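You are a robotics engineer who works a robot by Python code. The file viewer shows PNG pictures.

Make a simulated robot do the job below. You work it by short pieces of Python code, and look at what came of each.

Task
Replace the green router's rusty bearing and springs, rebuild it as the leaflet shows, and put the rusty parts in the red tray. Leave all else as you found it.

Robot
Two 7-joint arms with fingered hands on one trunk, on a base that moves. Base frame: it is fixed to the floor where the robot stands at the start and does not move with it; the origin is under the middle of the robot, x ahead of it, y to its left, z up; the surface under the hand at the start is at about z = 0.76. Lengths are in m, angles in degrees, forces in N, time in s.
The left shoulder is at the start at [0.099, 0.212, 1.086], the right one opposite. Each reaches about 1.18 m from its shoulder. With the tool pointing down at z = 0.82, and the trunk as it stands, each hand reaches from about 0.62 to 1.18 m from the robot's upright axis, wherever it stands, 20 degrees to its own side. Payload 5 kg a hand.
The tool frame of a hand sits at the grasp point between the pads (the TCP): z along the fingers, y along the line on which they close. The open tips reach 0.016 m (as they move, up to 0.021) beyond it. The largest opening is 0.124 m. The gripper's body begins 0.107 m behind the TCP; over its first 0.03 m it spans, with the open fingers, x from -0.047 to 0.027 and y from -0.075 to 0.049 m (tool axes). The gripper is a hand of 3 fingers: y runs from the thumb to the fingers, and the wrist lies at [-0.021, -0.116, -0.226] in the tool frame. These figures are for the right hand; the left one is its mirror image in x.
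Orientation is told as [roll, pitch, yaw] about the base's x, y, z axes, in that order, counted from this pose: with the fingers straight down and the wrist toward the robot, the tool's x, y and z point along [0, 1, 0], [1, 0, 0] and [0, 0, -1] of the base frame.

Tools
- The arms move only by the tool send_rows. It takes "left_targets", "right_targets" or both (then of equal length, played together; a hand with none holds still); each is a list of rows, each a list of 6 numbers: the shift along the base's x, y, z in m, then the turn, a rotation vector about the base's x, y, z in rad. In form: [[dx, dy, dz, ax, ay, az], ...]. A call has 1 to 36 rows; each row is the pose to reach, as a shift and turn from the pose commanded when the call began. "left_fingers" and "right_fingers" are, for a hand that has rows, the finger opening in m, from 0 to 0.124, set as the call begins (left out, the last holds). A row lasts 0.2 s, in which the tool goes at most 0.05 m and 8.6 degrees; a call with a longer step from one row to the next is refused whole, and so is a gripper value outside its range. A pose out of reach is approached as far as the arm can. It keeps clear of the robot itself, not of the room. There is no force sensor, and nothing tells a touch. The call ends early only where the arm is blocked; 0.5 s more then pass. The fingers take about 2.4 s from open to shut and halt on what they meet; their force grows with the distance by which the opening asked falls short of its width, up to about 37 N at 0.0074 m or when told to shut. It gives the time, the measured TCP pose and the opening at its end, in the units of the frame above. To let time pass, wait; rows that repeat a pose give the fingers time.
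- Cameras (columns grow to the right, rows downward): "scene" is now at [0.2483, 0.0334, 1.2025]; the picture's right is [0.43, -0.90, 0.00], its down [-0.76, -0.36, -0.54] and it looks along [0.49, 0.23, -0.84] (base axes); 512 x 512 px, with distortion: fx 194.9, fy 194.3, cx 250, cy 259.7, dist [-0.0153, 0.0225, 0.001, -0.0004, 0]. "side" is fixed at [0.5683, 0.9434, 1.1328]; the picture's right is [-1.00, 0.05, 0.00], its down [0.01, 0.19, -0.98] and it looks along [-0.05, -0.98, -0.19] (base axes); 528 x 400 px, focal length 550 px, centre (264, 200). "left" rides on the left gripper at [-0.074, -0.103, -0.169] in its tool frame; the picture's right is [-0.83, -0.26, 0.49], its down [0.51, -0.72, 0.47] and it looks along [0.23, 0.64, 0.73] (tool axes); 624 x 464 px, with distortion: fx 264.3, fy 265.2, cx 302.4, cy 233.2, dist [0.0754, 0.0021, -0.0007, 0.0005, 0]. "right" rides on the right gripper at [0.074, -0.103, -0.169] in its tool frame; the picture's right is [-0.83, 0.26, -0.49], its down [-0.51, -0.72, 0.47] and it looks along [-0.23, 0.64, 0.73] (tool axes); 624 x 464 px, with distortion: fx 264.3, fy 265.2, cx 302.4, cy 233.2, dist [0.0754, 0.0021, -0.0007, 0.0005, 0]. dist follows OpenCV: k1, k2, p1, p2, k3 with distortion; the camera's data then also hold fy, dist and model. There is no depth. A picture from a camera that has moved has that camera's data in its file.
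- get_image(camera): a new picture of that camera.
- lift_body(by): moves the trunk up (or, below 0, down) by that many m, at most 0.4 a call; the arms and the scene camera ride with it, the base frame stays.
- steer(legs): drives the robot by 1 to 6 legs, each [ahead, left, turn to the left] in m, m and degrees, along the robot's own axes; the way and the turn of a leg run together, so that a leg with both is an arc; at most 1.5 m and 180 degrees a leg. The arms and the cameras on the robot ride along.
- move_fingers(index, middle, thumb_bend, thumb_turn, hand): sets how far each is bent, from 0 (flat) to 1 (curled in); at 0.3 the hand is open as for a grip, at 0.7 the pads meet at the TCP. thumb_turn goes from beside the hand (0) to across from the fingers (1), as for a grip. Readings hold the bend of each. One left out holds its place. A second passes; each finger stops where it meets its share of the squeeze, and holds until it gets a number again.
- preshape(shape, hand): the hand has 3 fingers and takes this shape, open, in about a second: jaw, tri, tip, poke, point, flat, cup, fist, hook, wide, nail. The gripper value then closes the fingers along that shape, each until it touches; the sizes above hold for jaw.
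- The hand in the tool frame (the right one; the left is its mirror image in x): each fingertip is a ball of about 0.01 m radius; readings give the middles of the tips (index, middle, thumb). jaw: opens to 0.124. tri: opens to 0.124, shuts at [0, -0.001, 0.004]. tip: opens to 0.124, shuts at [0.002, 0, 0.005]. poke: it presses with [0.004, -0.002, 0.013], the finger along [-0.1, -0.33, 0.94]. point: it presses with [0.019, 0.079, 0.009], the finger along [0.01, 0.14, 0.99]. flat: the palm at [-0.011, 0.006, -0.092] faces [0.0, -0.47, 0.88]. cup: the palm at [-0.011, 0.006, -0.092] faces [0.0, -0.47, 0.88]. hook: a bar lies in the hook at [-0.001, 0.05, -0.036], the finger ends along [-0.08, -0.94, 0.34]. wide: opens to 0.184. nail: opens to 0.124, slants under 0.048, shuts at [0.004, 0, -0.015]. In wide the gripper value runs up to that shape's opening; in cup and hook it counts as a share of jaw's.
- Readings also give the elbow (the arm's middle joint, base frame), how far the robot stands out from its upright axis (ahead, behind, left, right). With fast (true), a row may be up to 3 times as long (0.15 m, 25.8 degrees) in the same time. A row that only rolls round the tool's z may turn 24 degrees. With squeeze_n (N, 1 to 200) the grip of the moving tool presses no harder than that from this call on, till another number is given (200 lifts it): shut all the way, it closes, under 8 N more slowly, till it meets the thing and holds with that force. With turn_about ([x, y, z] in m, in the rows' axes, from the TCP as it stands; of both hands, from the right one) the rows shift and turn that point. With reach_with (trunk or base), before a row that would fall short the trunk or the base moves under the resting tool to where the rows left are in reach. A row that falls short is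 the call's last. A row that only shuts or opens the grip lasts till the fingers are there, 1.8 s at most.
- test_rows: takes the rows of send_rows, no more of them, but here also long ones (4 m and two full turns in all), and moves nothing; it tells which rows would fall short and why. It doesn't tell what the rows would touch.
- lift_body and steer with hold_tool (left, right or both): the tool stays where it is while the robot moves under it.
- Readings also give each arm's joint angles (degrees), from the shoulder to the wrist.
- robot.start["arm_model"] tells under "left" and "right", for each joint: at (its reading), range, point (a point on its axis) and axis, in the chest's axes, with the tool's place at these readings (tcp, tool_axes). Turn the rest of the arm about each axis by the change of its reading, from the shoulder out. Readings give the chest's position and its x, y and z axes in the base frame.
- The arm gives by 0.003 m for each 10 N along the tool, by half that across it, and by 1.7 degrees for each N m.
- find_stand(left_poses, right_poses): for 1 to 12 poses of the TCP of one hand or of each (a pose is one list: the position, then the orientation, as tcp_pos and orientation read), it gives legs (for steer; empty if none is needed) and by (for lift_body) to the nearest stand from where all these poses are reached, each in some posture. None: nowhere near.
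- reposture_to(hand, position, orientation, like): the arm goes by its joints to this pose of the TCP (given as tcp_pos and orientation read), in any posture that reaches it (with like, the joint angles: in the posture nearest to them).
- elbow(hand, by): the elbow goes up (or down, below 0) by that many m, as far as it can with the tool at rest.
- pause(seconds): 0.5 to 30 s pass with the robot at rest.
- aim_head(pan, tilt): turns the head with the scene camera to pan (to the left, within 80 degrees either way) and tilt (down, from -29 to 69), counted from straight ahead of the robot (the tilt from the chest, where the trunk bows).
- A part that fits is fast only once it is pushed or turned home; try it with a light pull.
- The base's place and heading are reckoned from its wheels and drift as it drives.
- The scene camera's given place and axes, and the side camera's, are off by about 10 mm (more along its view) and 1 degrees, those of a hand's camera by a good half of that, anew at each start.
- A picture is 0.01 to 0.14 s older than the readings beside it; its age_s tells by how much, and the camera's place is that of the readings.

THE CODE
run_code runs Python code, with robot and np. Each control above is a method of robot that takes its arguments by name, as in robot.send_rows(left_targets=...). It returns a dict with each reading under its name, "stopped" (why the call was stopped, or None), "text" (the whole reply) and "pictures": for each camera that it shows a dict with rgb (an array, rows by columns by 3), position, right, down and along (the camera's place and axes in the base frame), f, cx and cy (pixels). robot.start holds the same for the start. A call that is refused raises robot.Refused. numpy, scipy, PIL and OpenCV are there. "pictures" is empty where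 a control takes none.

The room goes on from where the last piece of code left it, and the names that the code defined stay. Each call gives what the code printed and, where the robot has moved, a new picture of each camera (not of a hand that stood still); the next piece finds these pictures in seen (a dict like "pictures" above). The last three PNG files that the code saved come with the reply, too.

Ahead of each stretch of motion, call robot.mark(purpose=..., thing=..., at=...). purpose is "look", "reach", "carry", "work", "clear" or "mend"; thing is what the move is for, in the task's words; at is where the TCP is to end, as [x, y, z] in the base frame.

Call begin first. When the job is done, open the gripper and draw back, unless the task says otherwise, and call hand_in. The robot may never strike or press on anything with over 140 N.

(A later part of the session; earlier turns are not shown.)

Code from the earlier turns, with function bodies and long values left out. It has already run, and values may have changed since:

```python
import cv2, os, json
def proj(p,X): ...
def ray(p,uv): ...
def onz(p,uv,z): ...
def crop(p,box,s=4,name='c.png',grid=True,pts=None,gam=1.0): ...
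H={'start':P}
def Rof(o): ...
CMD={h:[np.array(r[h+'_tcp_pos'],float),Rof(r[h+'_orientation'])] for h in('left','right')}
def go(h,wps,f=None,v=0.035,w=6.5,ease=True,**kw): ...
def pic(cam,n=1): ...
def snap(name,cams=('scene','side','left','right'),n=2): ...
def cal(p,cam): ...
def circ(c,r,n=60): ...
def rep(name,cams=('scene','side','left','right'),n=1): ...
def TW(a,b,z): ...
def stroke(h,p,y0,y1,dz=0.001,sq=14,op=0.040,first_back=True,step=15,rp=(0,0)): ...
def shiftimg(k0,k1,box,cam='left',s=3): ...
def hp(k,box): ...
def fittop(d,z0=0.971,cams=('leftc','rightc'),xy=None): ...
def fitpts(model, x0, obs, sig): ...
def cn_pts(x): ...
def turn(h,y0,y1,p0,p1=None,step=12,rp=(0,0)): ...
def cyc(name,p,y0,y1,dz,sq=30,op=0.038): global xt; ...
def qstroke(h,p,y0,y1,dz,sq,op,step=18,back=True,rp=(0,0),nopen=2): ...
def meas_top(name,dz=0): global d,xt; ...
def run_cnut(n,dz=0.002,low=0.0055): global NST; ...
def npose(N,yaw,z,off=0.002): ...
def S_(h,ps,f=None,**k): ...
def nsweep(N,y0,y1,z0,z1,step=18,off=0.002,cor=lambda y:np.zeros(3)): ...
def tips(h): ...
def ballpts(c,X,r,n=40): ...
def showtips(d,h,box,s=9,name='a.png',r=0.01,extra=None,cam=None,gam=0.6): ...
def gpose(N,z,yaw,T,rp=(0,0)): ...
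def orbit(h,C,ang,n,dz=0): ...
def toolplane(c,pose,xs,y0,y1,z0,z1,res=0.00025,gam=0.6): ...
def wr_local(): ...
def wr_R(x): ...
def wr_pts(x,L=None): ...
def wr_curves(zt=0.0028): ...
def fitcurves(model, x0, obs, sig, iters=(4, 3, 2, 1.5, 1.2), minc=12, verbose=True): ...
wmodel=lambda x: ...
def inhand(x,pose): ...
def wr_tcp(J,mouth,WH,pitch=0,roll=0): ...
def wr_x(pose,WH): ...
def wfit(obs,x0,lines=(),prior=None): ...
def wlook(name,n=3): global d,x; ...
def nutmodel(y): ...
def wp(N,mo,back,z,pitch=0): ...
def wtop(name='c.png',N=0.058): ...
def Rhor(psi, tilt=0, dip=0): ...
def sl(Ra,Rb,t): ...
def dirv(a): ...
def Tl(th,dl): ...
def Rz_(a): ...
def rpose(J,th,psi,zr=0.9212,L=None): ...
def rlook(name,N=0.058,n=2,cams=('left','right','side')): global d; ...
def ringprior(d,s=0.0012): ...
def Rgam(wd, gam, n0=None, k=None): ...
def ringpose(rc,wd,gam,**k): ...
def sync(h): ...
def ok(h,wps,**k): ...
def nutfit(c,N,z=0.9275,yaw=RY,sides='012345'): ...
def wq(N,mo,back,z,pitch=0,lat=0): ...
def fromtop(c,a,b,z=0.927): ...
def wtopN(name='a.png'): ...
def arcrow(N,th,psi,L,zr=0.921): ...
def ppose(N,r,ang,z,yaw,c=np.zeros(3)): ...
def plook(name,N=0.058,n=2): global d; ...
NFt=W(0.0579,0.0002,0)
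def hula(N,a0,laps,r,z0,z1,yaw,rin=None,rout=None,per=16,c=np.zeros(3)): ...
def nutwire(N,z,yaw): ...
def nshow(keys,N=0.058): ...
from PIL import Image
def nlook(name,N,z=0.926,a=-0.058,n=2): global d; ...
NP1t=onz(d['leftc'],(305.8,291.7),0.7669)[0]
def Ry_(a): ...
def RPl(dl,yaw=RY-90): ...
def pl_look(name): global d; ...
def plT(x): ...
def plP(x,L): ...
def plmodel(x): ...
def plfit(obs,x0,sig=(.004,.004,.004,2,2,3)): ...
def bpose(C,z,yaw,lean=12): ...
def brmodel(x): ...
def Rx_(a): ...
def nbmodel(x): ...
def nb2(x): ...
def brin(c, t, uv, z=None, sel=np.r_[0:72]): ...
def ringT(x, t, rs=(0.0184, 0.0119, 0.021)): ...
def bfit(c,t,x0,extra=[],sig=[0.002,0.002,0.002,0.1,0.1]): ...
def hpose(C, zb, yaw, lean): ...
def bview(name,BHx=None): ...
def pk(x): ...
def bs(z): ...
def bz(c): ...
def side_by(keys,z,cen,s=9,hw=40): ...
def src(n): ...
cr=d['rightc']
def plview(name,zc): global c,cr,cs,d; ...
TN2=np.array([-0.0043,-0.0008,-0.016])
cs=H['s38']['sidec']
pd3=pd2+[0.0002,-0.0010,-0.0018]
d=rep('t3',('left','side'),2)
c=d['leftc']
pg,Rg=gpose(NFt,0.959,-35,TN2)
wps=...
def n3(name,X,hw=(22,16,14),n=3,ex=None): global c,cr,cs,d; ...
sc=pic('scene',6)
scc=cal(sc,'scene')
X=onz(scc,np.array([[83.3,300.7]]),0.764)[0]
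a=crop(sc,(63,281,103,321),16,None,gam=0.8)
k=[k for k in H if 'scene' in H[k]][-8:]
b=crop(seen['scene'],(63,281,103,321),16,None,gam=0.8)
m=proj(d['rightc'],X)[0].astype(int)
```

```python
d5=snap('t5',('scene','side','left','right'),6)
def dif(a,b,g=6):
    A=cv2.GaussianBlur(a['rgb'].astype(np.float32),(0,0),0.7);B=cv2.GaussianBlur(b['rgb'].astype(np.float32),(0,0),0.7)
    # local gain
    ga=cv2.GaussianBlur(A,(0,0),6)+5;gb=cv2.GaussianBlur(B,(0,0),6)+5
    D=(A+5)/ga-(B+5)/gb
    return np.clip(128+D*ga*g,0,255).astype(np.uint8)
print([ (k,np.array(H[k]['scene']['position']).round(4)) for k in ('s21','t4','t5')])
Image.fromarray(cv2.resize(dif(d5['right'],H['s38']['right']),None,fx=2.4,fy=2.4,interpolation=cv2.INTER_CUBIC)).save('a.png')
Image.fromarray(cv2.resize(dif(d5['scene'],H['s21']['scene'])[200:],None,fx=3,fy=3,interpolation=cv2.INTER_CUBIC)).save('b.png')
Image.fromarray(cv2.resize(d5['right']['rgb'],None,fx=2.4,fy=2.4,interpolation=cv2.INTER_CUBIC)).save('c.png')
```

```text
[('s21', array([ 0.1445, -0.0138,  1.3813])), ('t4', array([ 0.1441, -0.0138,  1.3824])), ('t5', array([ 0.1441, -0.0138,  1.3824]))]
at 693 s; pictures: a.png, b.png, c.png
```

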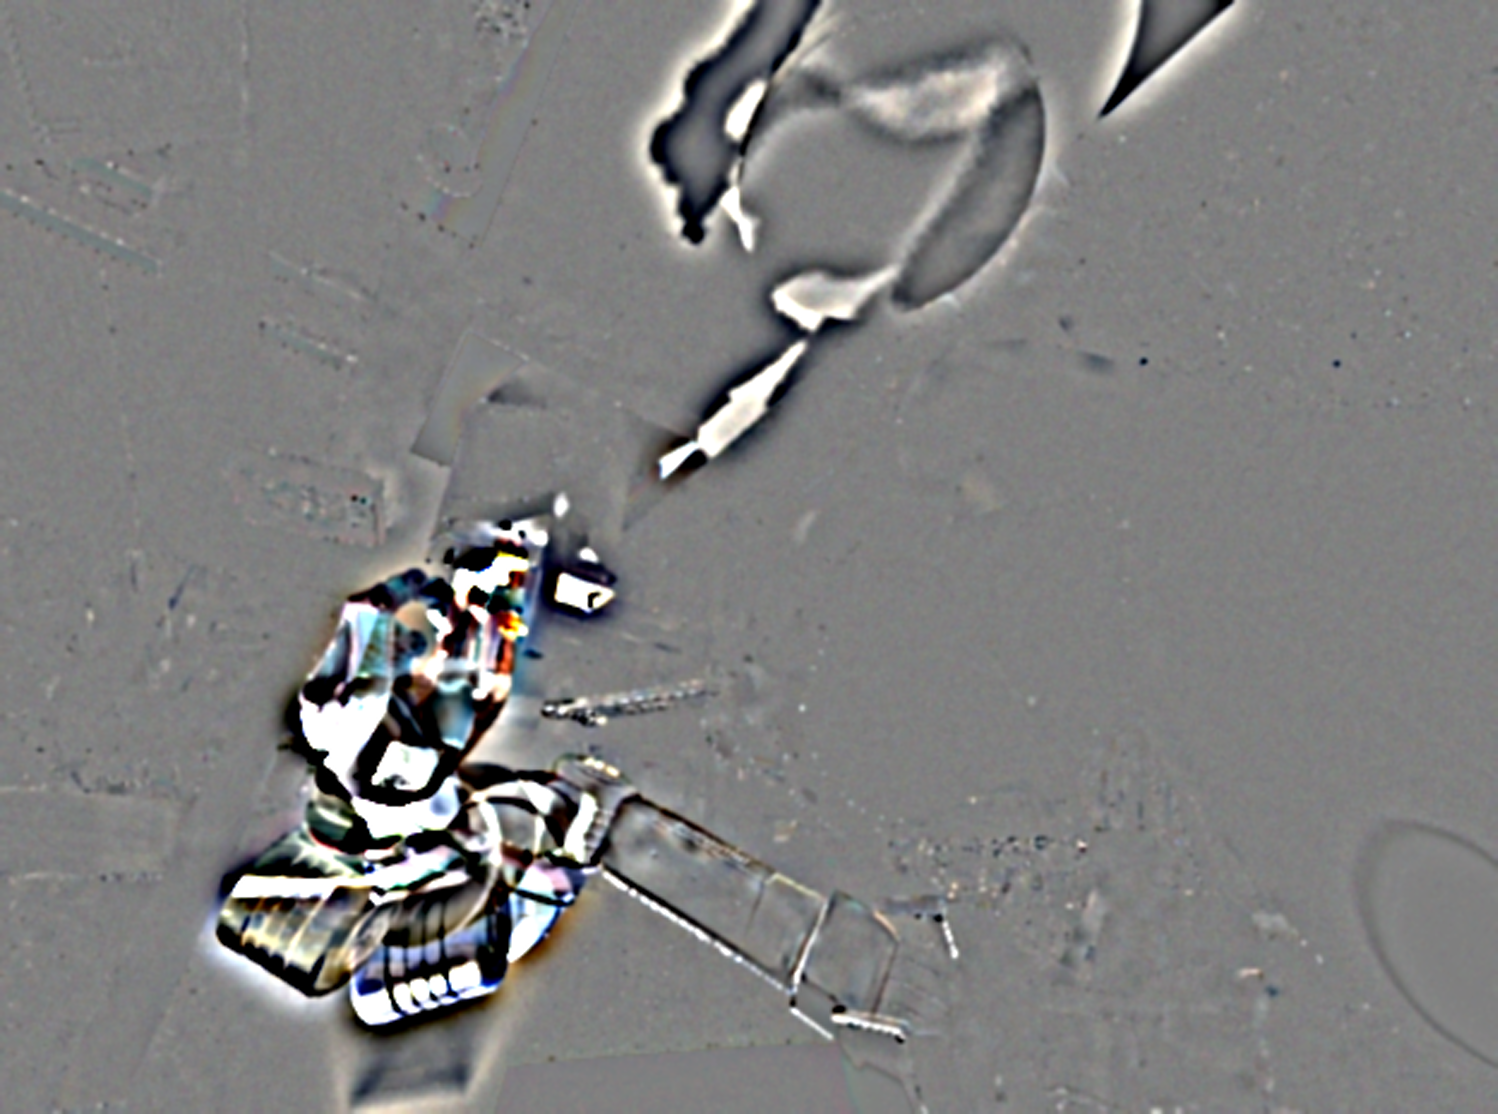

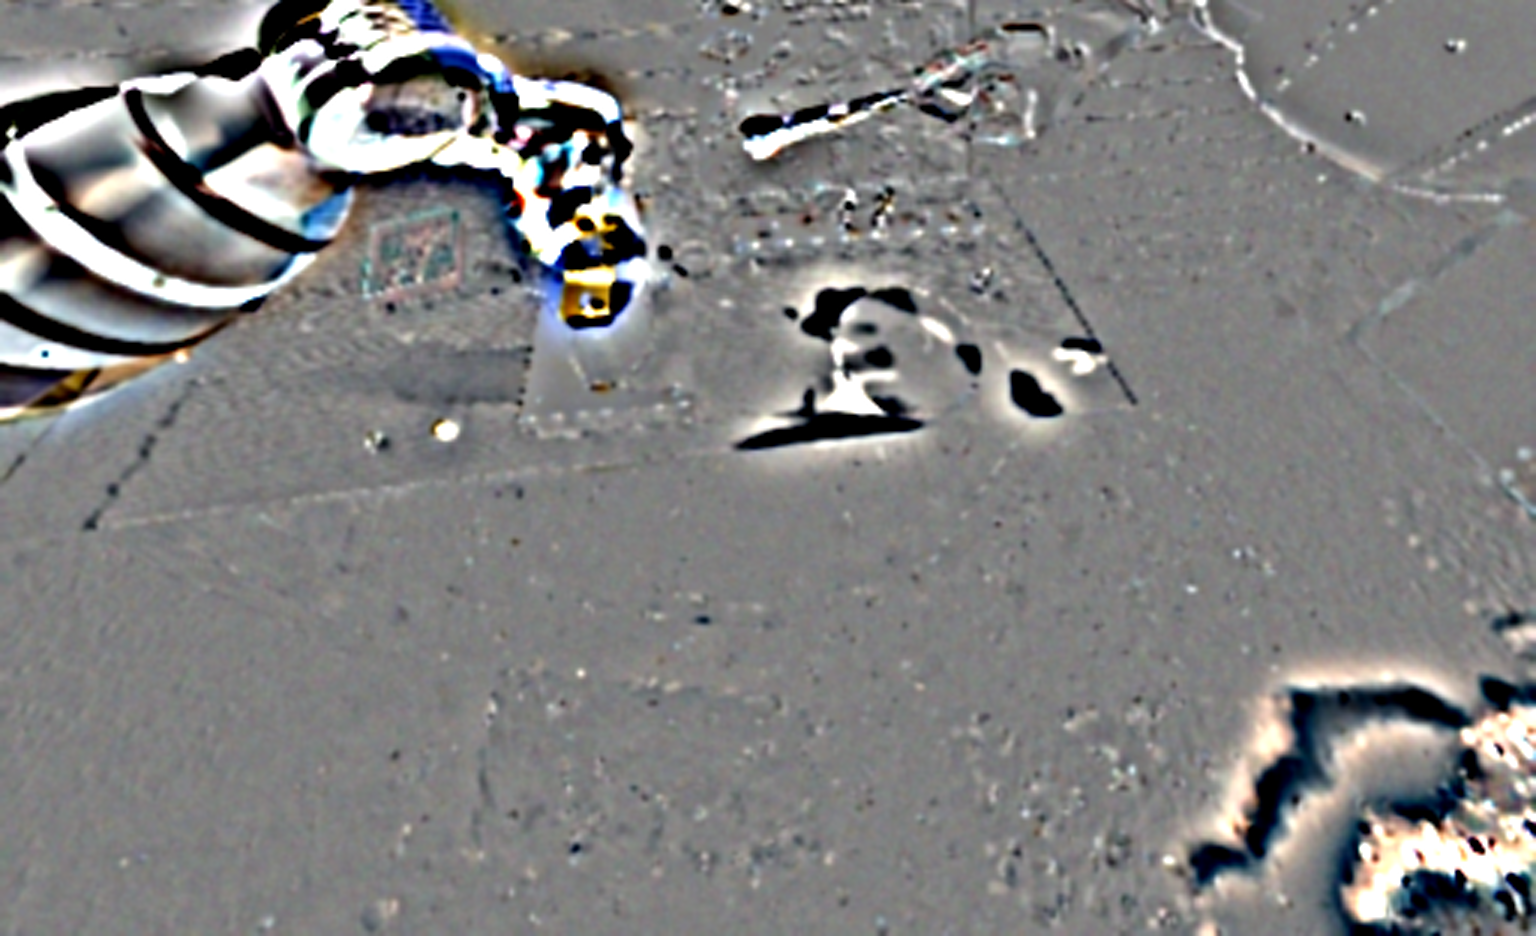

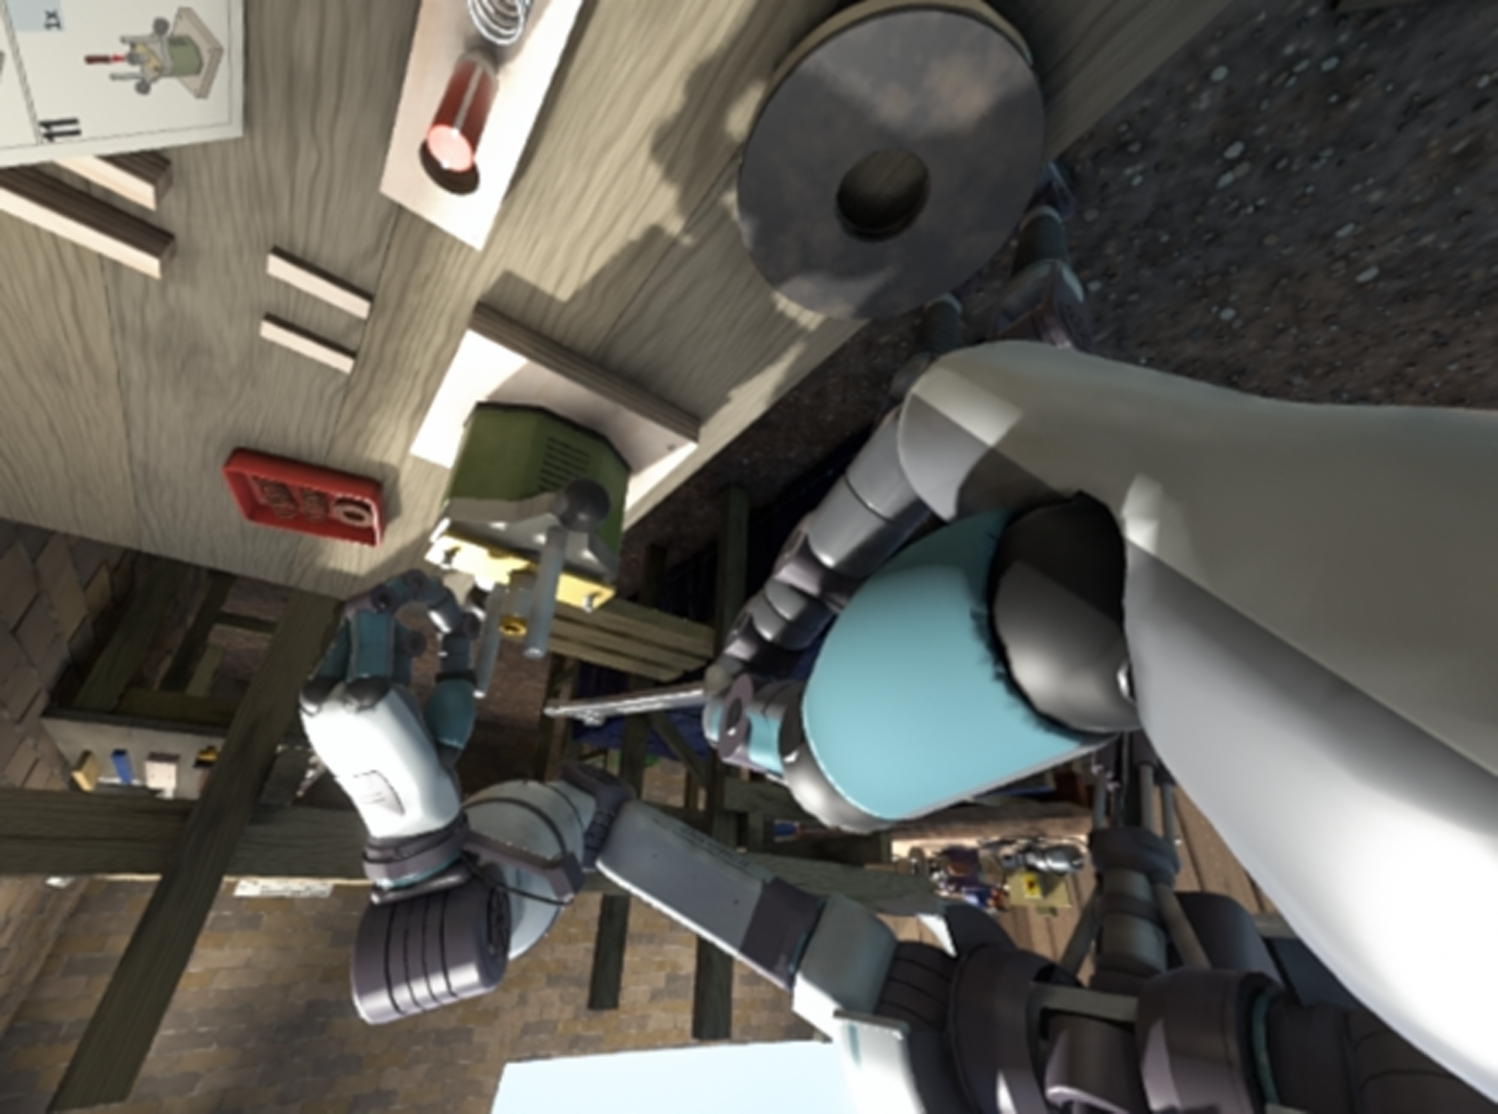

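```python
r=robot.get_image(camera='left');print({k:r[k] for k in r if k in('clock','left_fingertips','left_gripper_width','left_bend')})
T=[]
for u,v in((233.7,406.7),(191.7,482.7)):
    for im in(H['s18']['scene'] if False else H['s21']['scene'],H['t4']['scene'],d5['scene']):
        T.append(crop(im,(u-12,v-12,u+12,v+12),16,None,gam=0.8)[:380,:380])
Image.fromarray(np.vstack([np.hstack(T[:3]),np.hstack(T[3:])])).save('a.png')
Image.fromarray(cv2.resize(dif(d5['side'],H['s38']['side']),None,fx=2.8,fy=2.8,interpolation=cv2.INTER_CUBIC)).save('b.png')
crop(d5['left'],(130,130,624,464),3,'c.png',gam=0.8)
print(onz(scc,np.array([[233.7,406.7],[191.7,482.7]]),0.0))
```

```text
{}
[[0.4234 0.0289 0.    ]
 [0.1774 0.2393 0.    ]]
at 693 s; pictures: a.png, b.png, c.png
```

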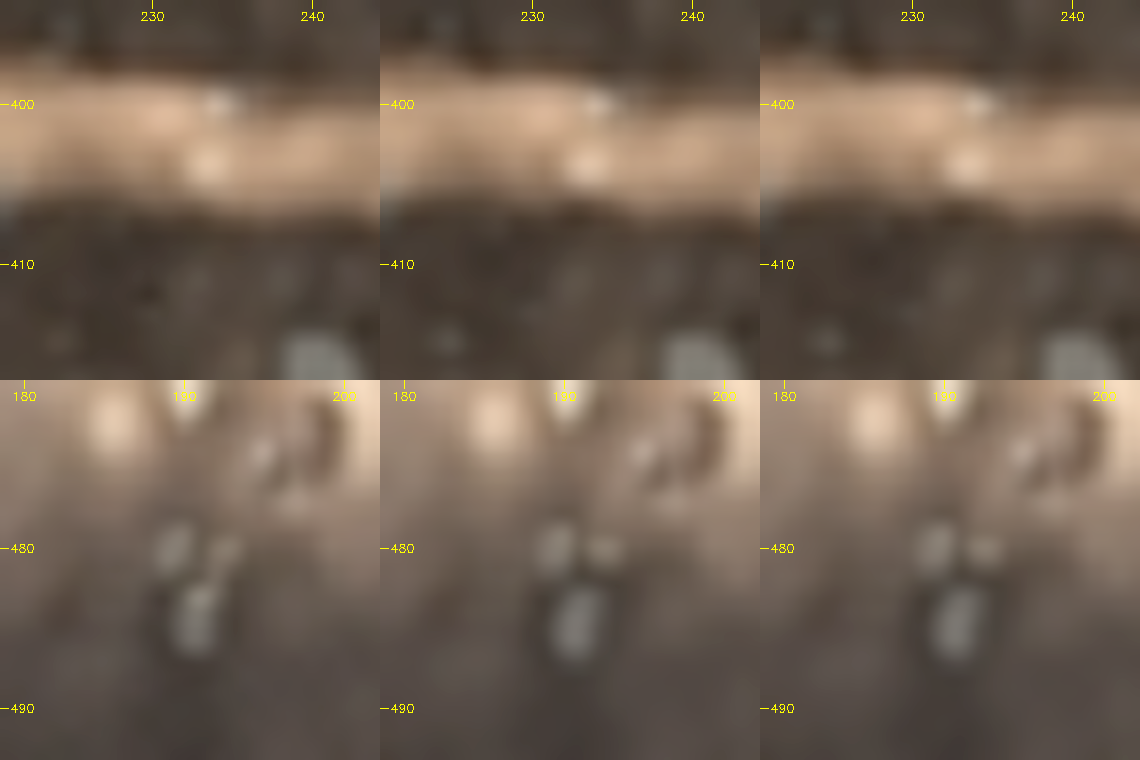

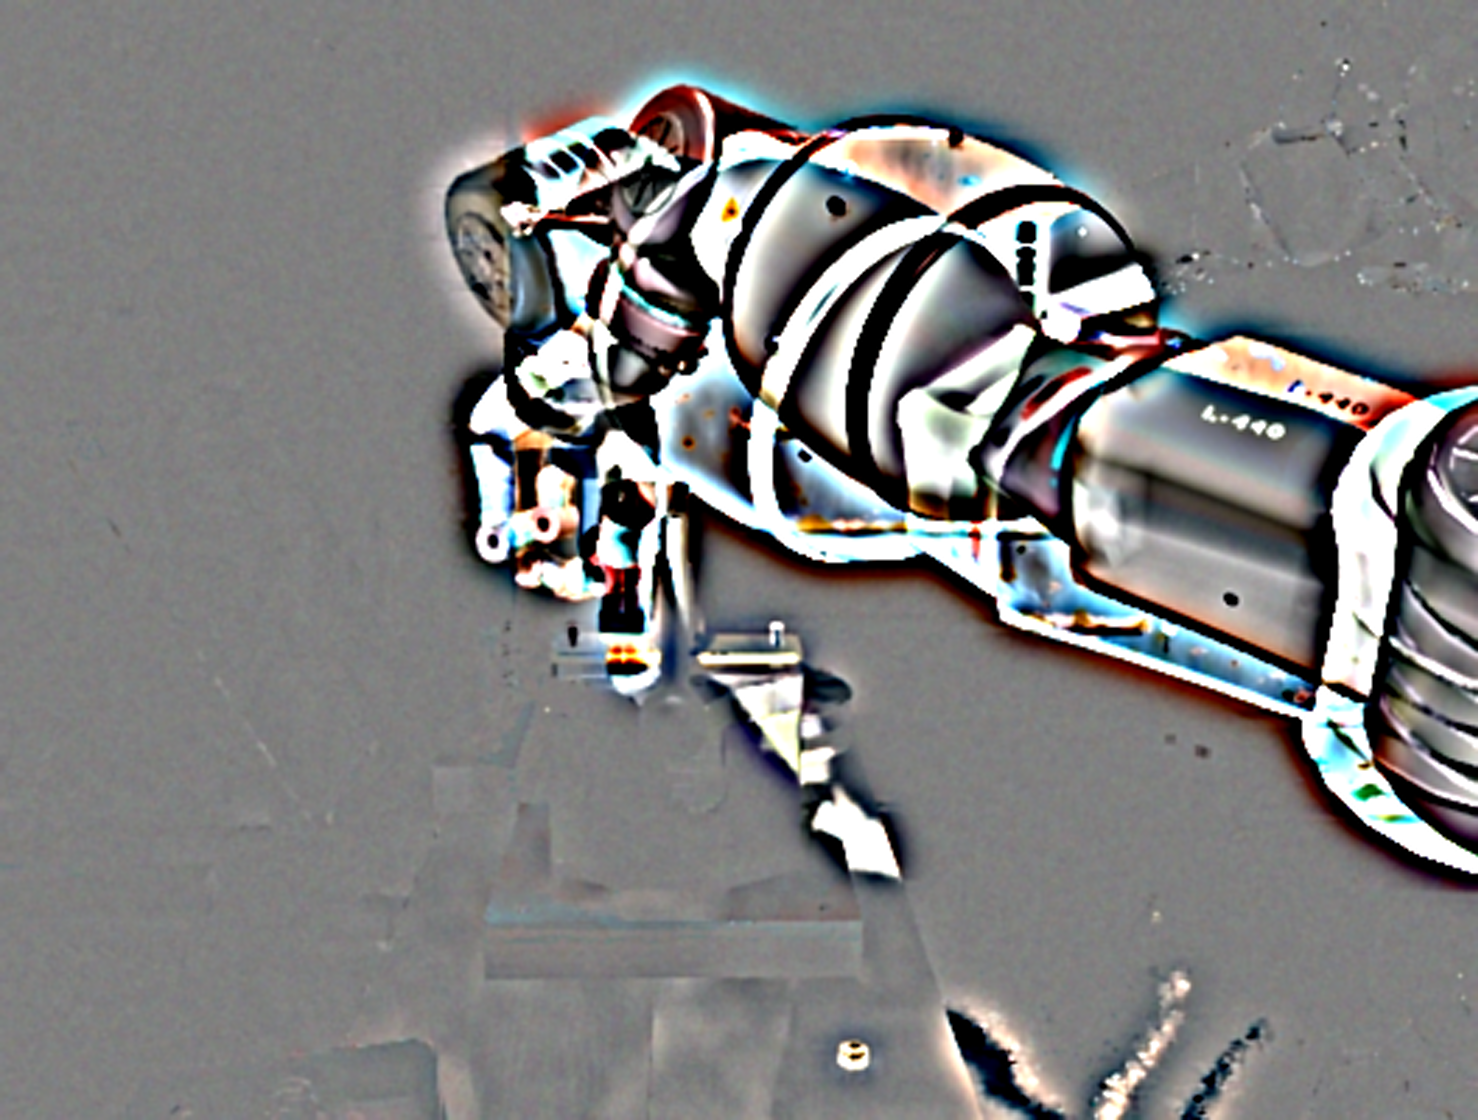

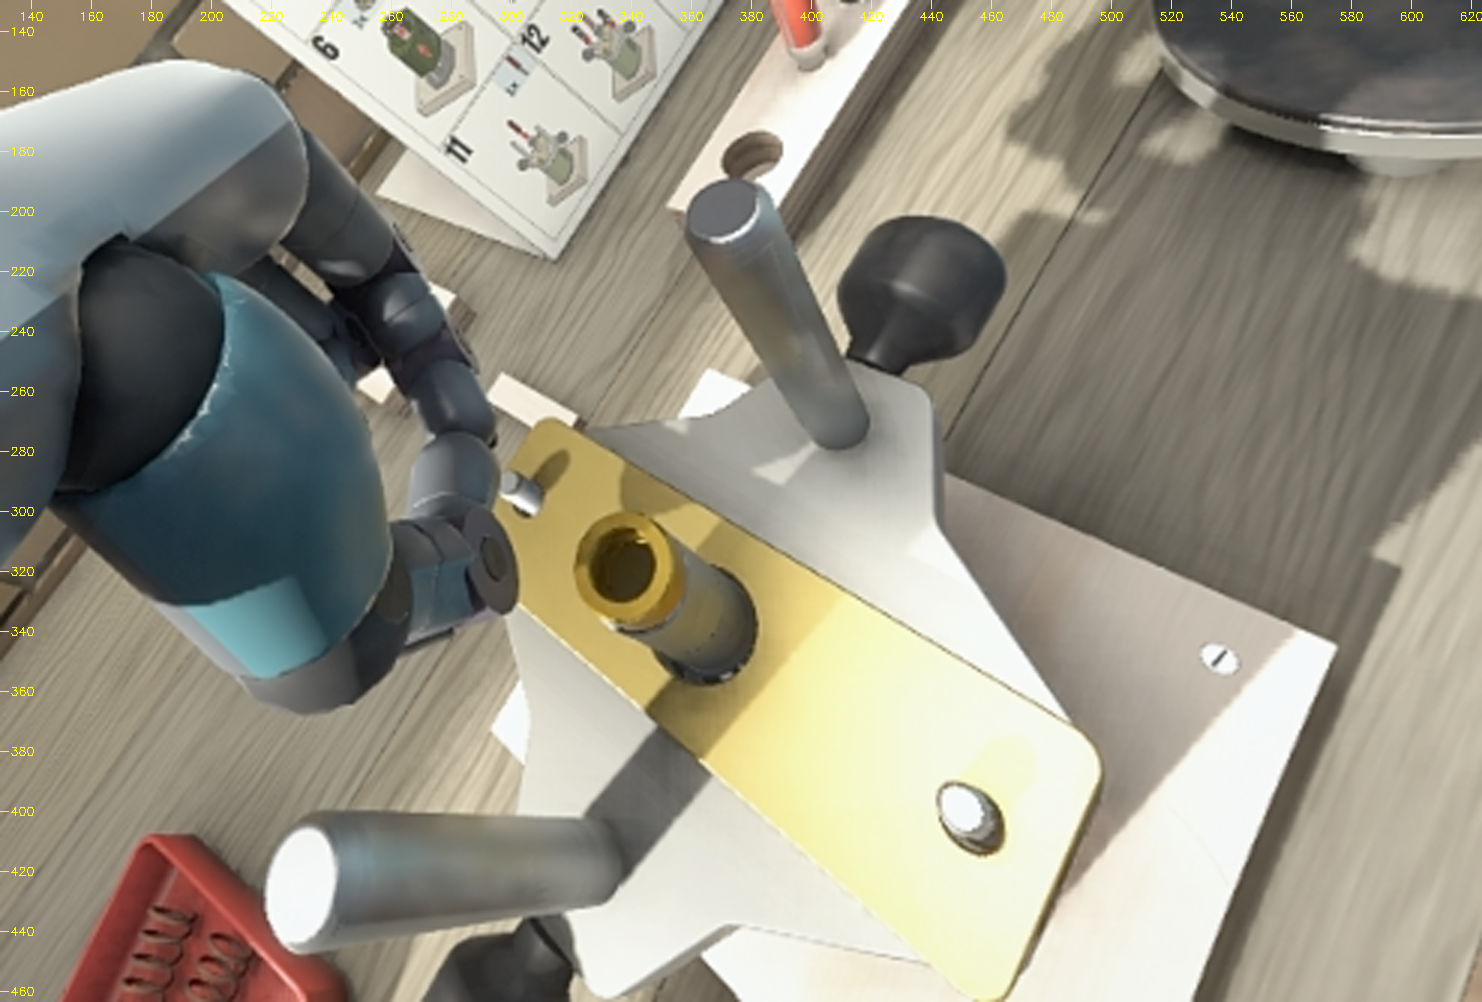

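```python
ks=[k for k in H if 'scene' in H[k] and k not in('t4','t5')]
for k in ks[-25:]: print(k,np.array(H[k]['scene']['position']).round(4),np.array(H[k]['scene']['along']).round(3))
print({k:(v if k!='pictures' else list(v)) for k,v in r.items() if k!='rgb'})
```

```text
k7 [ 0.1782 -0.0134  1.2471] [ 0.735 -0.105 -0.67 ]
k32 [ 0.1738 -0.0134  1.2633] [ 0.735 -0.105 -0.67 ]
n0 [ 0.1743 -0.0139  1.2632] [ 0.735 -0.105 -0.67 ]
n1 [ 0.1743 -0.0139  1.2632] [ 0.735 -0.105 -0.67 ]
n2 [ 0.1743 -0.0139  1.2632] [ 0.735 -0.105 -0.67 ]
n3 [ 0.1743 -0.0139  1.2632] [ 0.735 -0.105 -0.67 ]
n4 [ 0.1748 -0.0138  1.2629] [ 0.734 -0.105 -0.671]
n8 [ 0.1736 -0.0139  1.266 ] [ 0.735 -0.105 -0.67 ]
w0 [ 0.1744 -0.0138  1.2632] [ 0.734 -0.105 -0.67 ]
w2 [ 0.1743 -0.0139  1.2632] [ 0.734 -0.105 -0.67 ]
w5 [ 0.174  -0.0138  1.2646] [ 0.735 -0.105 -0.67 ]
w6 [ 0.1739 -0.0139  1.2646] [ 0.735 -0.105 -0.67 ]
w7 [ 0.1746 -0.0138  1.2625] [ 0.734 -0.105 -0.67 ]
p6 [ 0.1399 -0.0137  1.3947] [ 0.735 -0.105 -0.67 ]
r0 [ 0.1402 -0.0138  1.3945] [ 0.734 -0.105 -0.67 ]
r1 [ 0.1391 -0.0138  1.3959] [ 0.735 -0.105 -0.67 ]
r2 [ 0.1383 -0.0147  1.396 ] [ 0.735 -0.105 -0.67 ]
r3 [ 0.1397 -0.0138  1.3958] [ 0.734 -0.105 -0.67 ]
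r6 [ 0.1408 -0.0138  1.3923] [ 0.734 -0.105 -0.67 ]
r7 [ 0.1399 -0.0136  1.3949] [ 0.735 -0.105 -0.67 ]
r21 [ 0.1409 -0.0139  1.3933] [ 0.734 -0.105 -0.671]
r22 [ 0.1396 -0.0138  1.395 ] [ 0.735 -0.105 -0.67 ]
s10 [ 0.1398 -0.0138  1.3952] [ 0.734 -0.105 -0.67 ]
s18 [ 0.1829 -0.0138  1.2293] [ 0.735 -0.105 -0.67 ]
s21 [ 0.1445 -0.0138  1.3813] [ 0.734 -0.105 -0.67 ]
{'stopped': None, 'text': 'taken', 'taken': '', 'pictures': ['left']}
at 693 s; pictures: none, as the robot has not moved
```

```python
def warp_to(cur,old,z=0.0):
    h,w=cur['rgb'].shape[:2];uv=np.stack(np.meshgrid(np.arange(w),np.arange(h)),-1).reshape(-1,2).astype(float)
    v=ray(cur,uv);t=(z-cur['position'][2])/np.minimum(v[:,2],-1e-3);X=cur['position']+v*t[:,None]
    m=proj(old,X).astype(np.float32).reshape(h,w,2)
    return cv2.remap(old['rgb'].astype(np.float32),m[...,0],m[...,1],cv2.INTER_LANCZOS4),(v[:,2]<-0.05).reshape(h,w)
def refine(A,B):
    # dense smooth alignment of B onto A
    a=cv2.cvtColor(np.clip(A,0,255).astype(np.uint8),cv2.COLOR_RGB2GRAY);b=cv2.cvtColor(np.clip(B,0,255).astype(np.uint8),cv2.COLOR_RGB2GRAY)
    fl=cv2.calcOpticalFlowFarneback(a,b,None,0.5,2,41,4,7,1.5,0);fl=np.clip(fl,-3,3);h,w=a.shape
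    g=np.stack(np.meshgrid(np.arange(w),np.arange(h)),-1).astype(np.float32)+fl
    return cv2.remap(B,g[...,0],g[...,1],cv2.INTER_LANCZOS4)
def nrm(A): 
    A=np.log(np.maximum(A.astype(np.float32),0)+8);return cv2.GaussianBlur(A,(0,0),0.6)-cv2.GaussianBlur(A,(0,0),4)
cur=cal(d5['scene'],'scene');A=cur['rgb'].astype(np.float32)
St=np.array([nrm(refine(A,warp_to(cur,cal(H[k]['scene'],'scene'))[0])) for k in('p6','r0','r1','r3','r6','r7','r21','r22','s10','s21')])
med=np.median(St,0);sd=np.median(np.abs(St-med),0)*1.5
D=nrm(A)-med;Z=np.linalg.norm(D,axis=2)/(np.linalg.norm(sd,axis=2)+0.025)
Image.fromarray(cv2.resize(np.clip(128+D*900,0,255).astype(np.uint8)[330:],None,fx=3.2,fy=3.2,interpolation=cv2.INTER_CUBIC)).save('a.png')
Image.fromarray(cv2.resize(np.clip(Z*50,0,255).astype(np.uint8)[330:],None,fx=3.2,fy=3.2,interpolation=cv2.INTER_CUBIC)).save('b.png')
from scipy.ndimage import maximum_filter
M=(Z==maximum_filter(Z,7));M[:345]=0;M[:,390:]=0
pts=sorted([(Z[v,u],u,v) for v,u in zip(*np.where(M)) if v>385-u*0.092],reverse=True)[:12]
for z_,u,v in pts: print(round(float(z_),1),u,v,D[v,u].round(2),onz(cur,np.array([[u,v]],float),0)[0].round(3))
```

```text
8.7 154 386 [0.23 0.27 0.31] [0.594 0.504 0.   ]
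8.6 193 424 [0.23 0.25 0.24] [0.38  0.253 0.   ]
8.4 33 385 [0.14 0.16 0.19] [0.718 1.212 0.   ]
8.3 273 472 [0.19 0.19 0.18] [ 0.154 -0.139  0.   ]
7.9 296 386 [-0.13 -0.14 -0.16] [ 0.474 -0.359  0.   ]
7.9 186 415 [-0.19 -0.22 -0.21] [0.424 0.295 0.   ]
7.6 230 428 [-0.19 -0.2  -0.22] [0.335 0.055 0.   ]
7.4 190 478 [-0.16 -0.18 -0.21] [0.192 0.249 0.   ]
7.3 291 366 [-0.17 -0.2  -0.21] [ 0.589 -0.362  0.   ]
7.2 382 434 [-0.15 -0.15 -0.16] [ 0.209 -0.74   0.   ]
7.2 289 401 [-0.15 -0.17 -0.19] [ 0.406 -0.294  0.   ]
7.2 249 400 [-0.19 -0.19 -0.2 ] [ 0.443 -0.062  0.   ]
at 693 s; pictures: a.png, b.png
```

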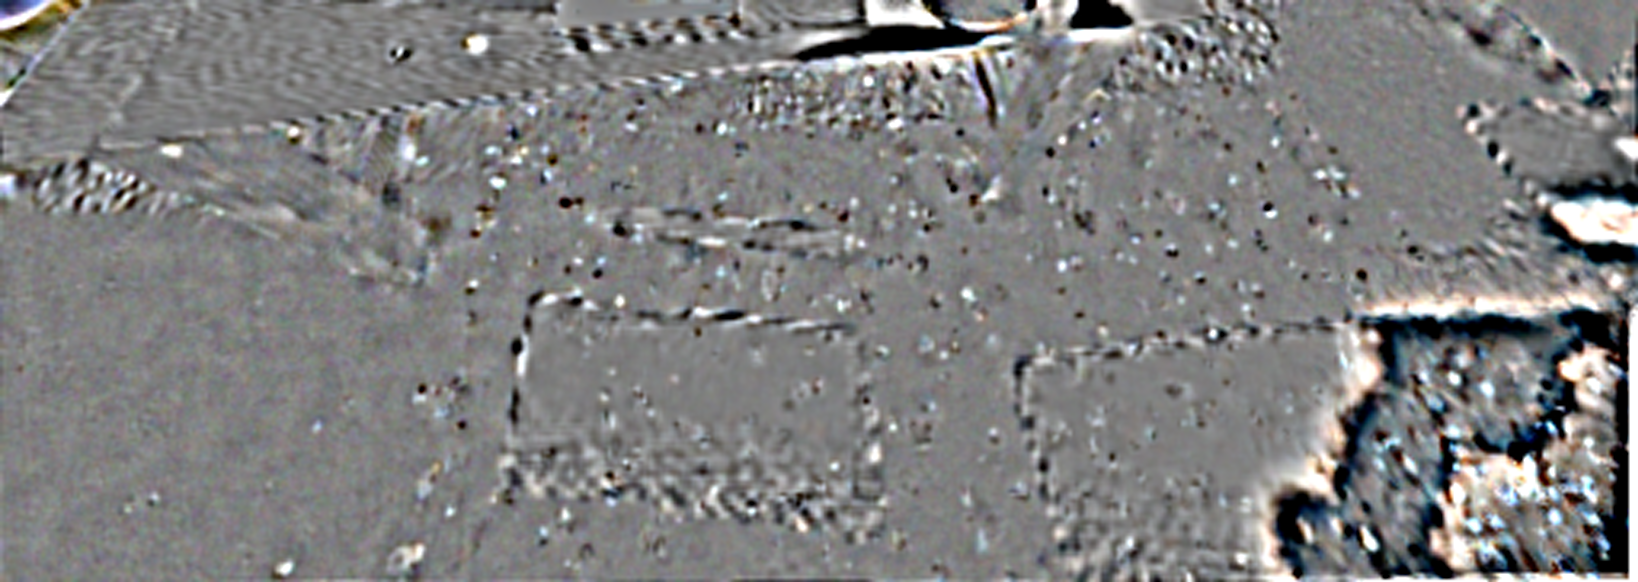

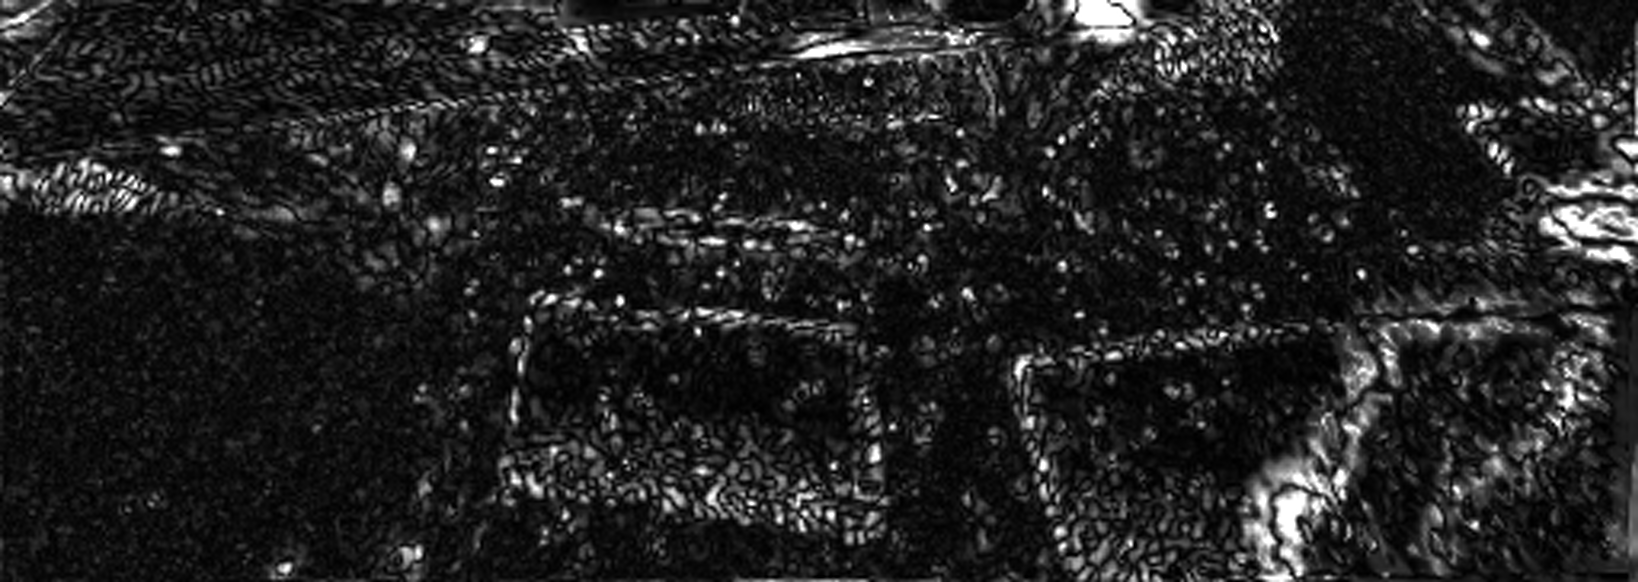

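```python
crop(d5['side'],(155,100,300,260),8,'a.png',gam=0.6)
crop(d5['right'],(80,180,270,330),8,'b.png',gam=0.6)
a=crop(d5['side'],(30,360,170,400),10,None,gam=0.7);b=crop(H['s38']['side'],(30,360,170,400),10,None,gam=0.7)
Image.fromarray(np.vstack([a,b])).save('c.png')
t=robot.test_rows(left_targets=[[0,0,0,0,0,0]])['text'];print(t)
```

```text
every row is in reach
left fingertips at the last pose, as now bent (base frame): [[0.618, 0.078, 0.957], [0.622, 0.099, 1.014], [0.607, 0.09, 0.96]]
at 693 s; pictures: scene, side, a.png, b.png, c.png
```

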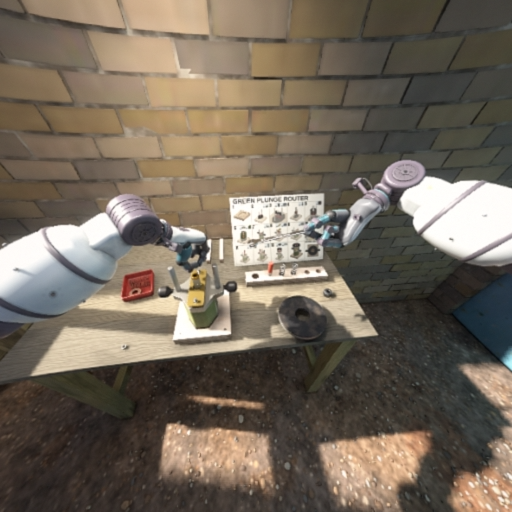

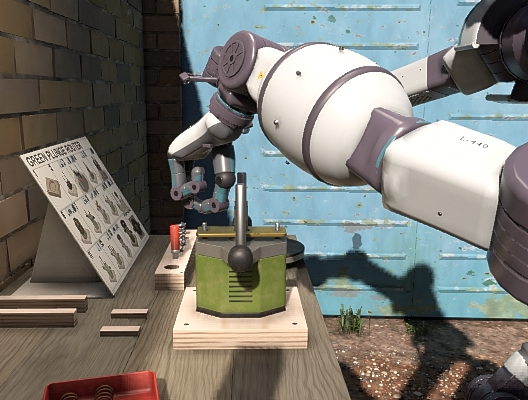

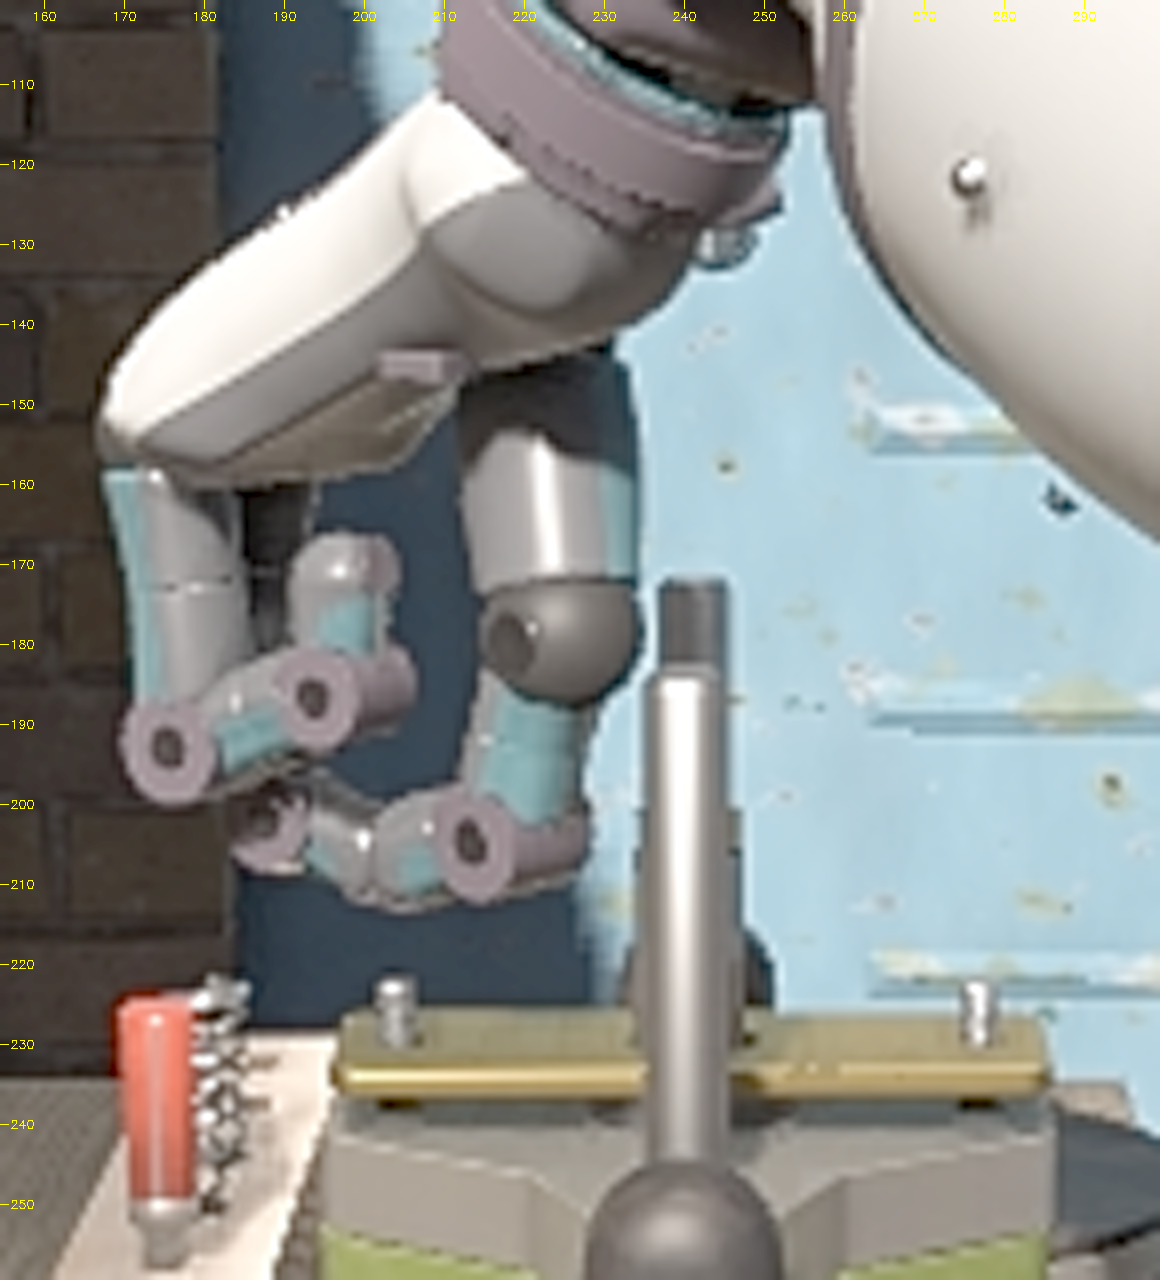

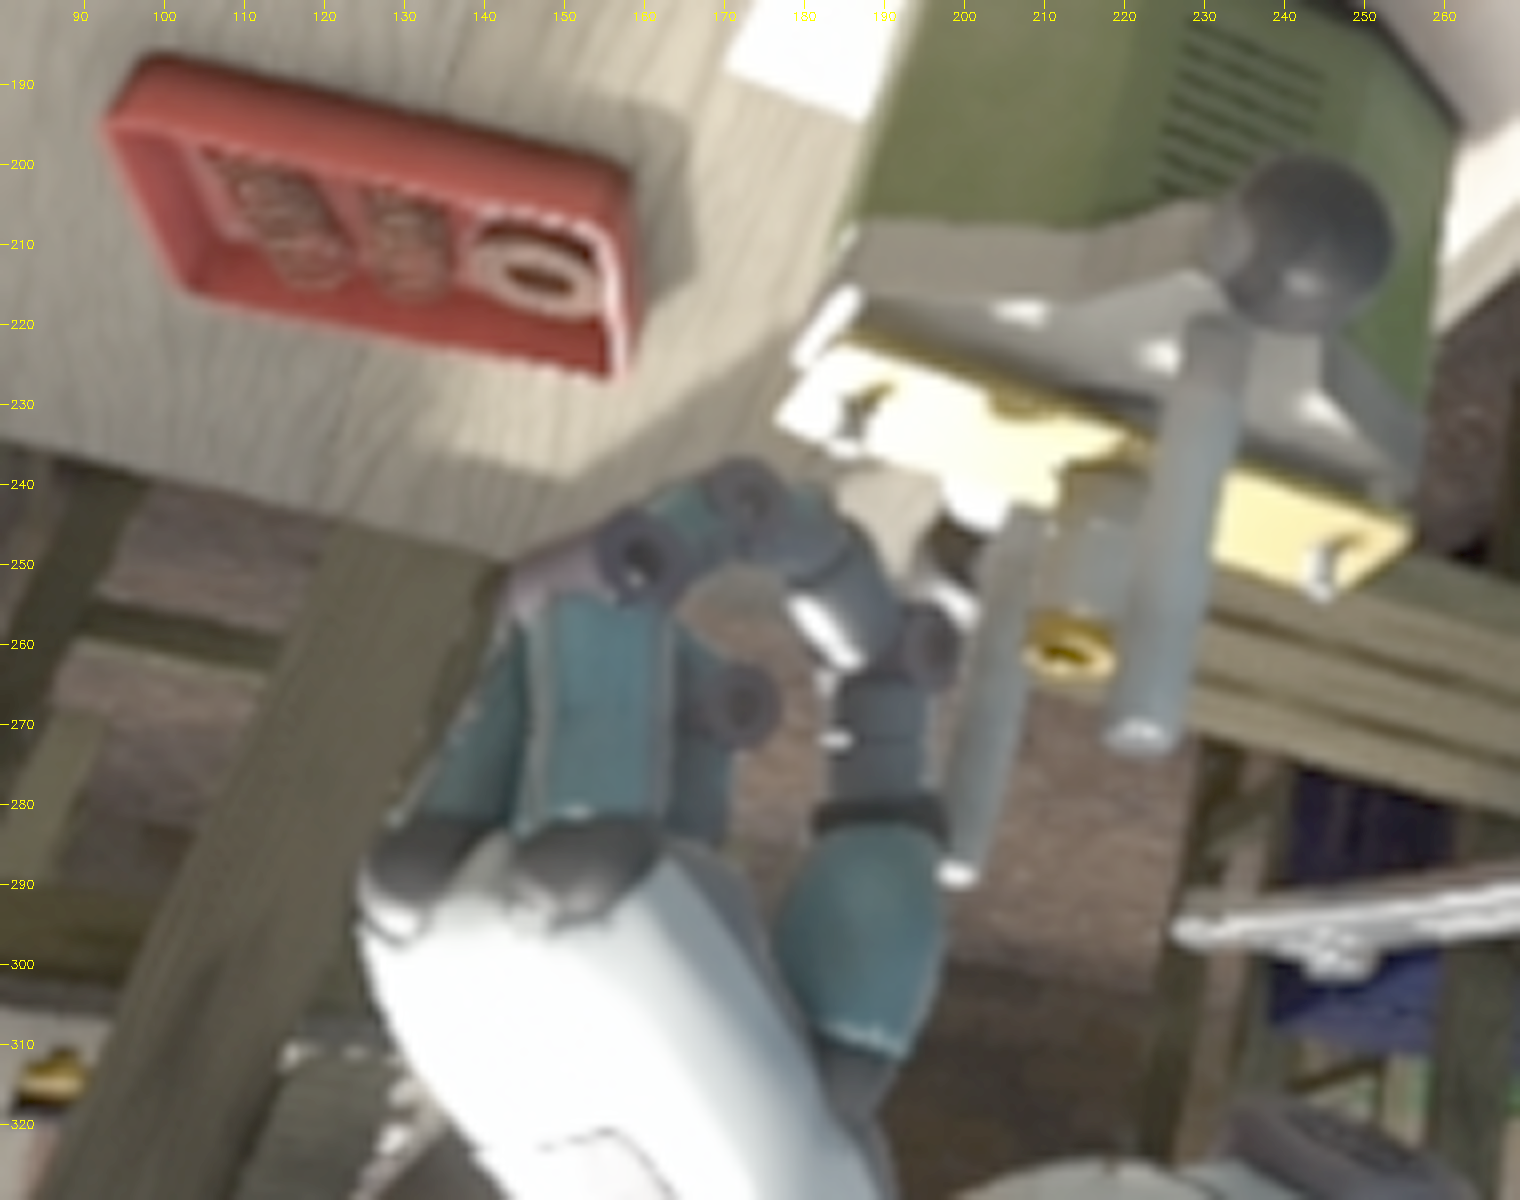

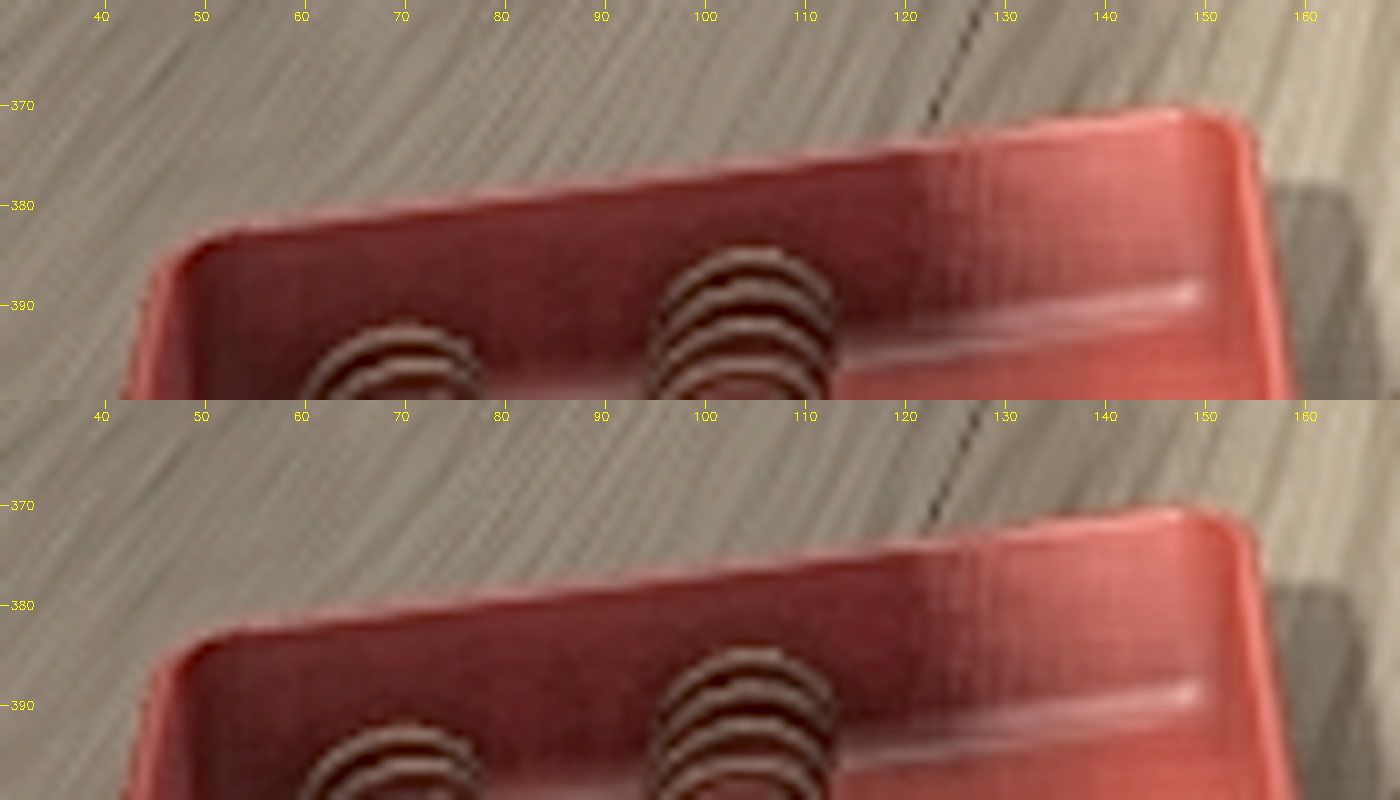

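```python
p0,R0=CMD['left']
pd,Rd=gpose(NP1t+[0.001,-0.0008,0],0.7715,-74,TN2)
robot.mark(purpose='mend',thing='dropped stud nut',at=[0.62,0.14,1.04])
go('left',[(p0+[0.003,0.004,0.06],None),(np.array([0.62,0.14,1.04]),Rof([0,0,-42]))],f=0.024,v=0.03)
d=rep('t6',('left','scene'),3)
Image.fromarray(cv2.resize((255*(d['left']['rgb']/255.)**0.8).astype(np.uint8),None,fx=2.6,fy=2.6,interpolation=cv2.INTER_CUBIC)).save('a.png')
crop(d['scene'],(40,215,390,370),4.6,'b.png',gam=0.85)
```

```text
t 694.8 stopped None
left [0.6194, 0.1411, 1.04] [0.2, -0.1, -41.7] w 0.0232 err mm [-0.6  1.1  0. ] deg [ 0.1 -0.2  0.3] 
   tips [[-0.0041, 0.0214, -0.0147], [0.0129, -0.0037, -0.0567], [-0.0036, -0.0232, -0.0161]] q [87.5, 47.9, -47.1, 114.0, 69.7, -79.1, 13.2]
left true tcp [0.6188 0.1396 1.04  ] router [0.0616 0.0563 1.04  ] dev mm [-1.2 -0.4  0. ] deg [ 0.1 -0.3  0.3]
at 695 s; pictures: scene, left, side, a.png, b.png
```

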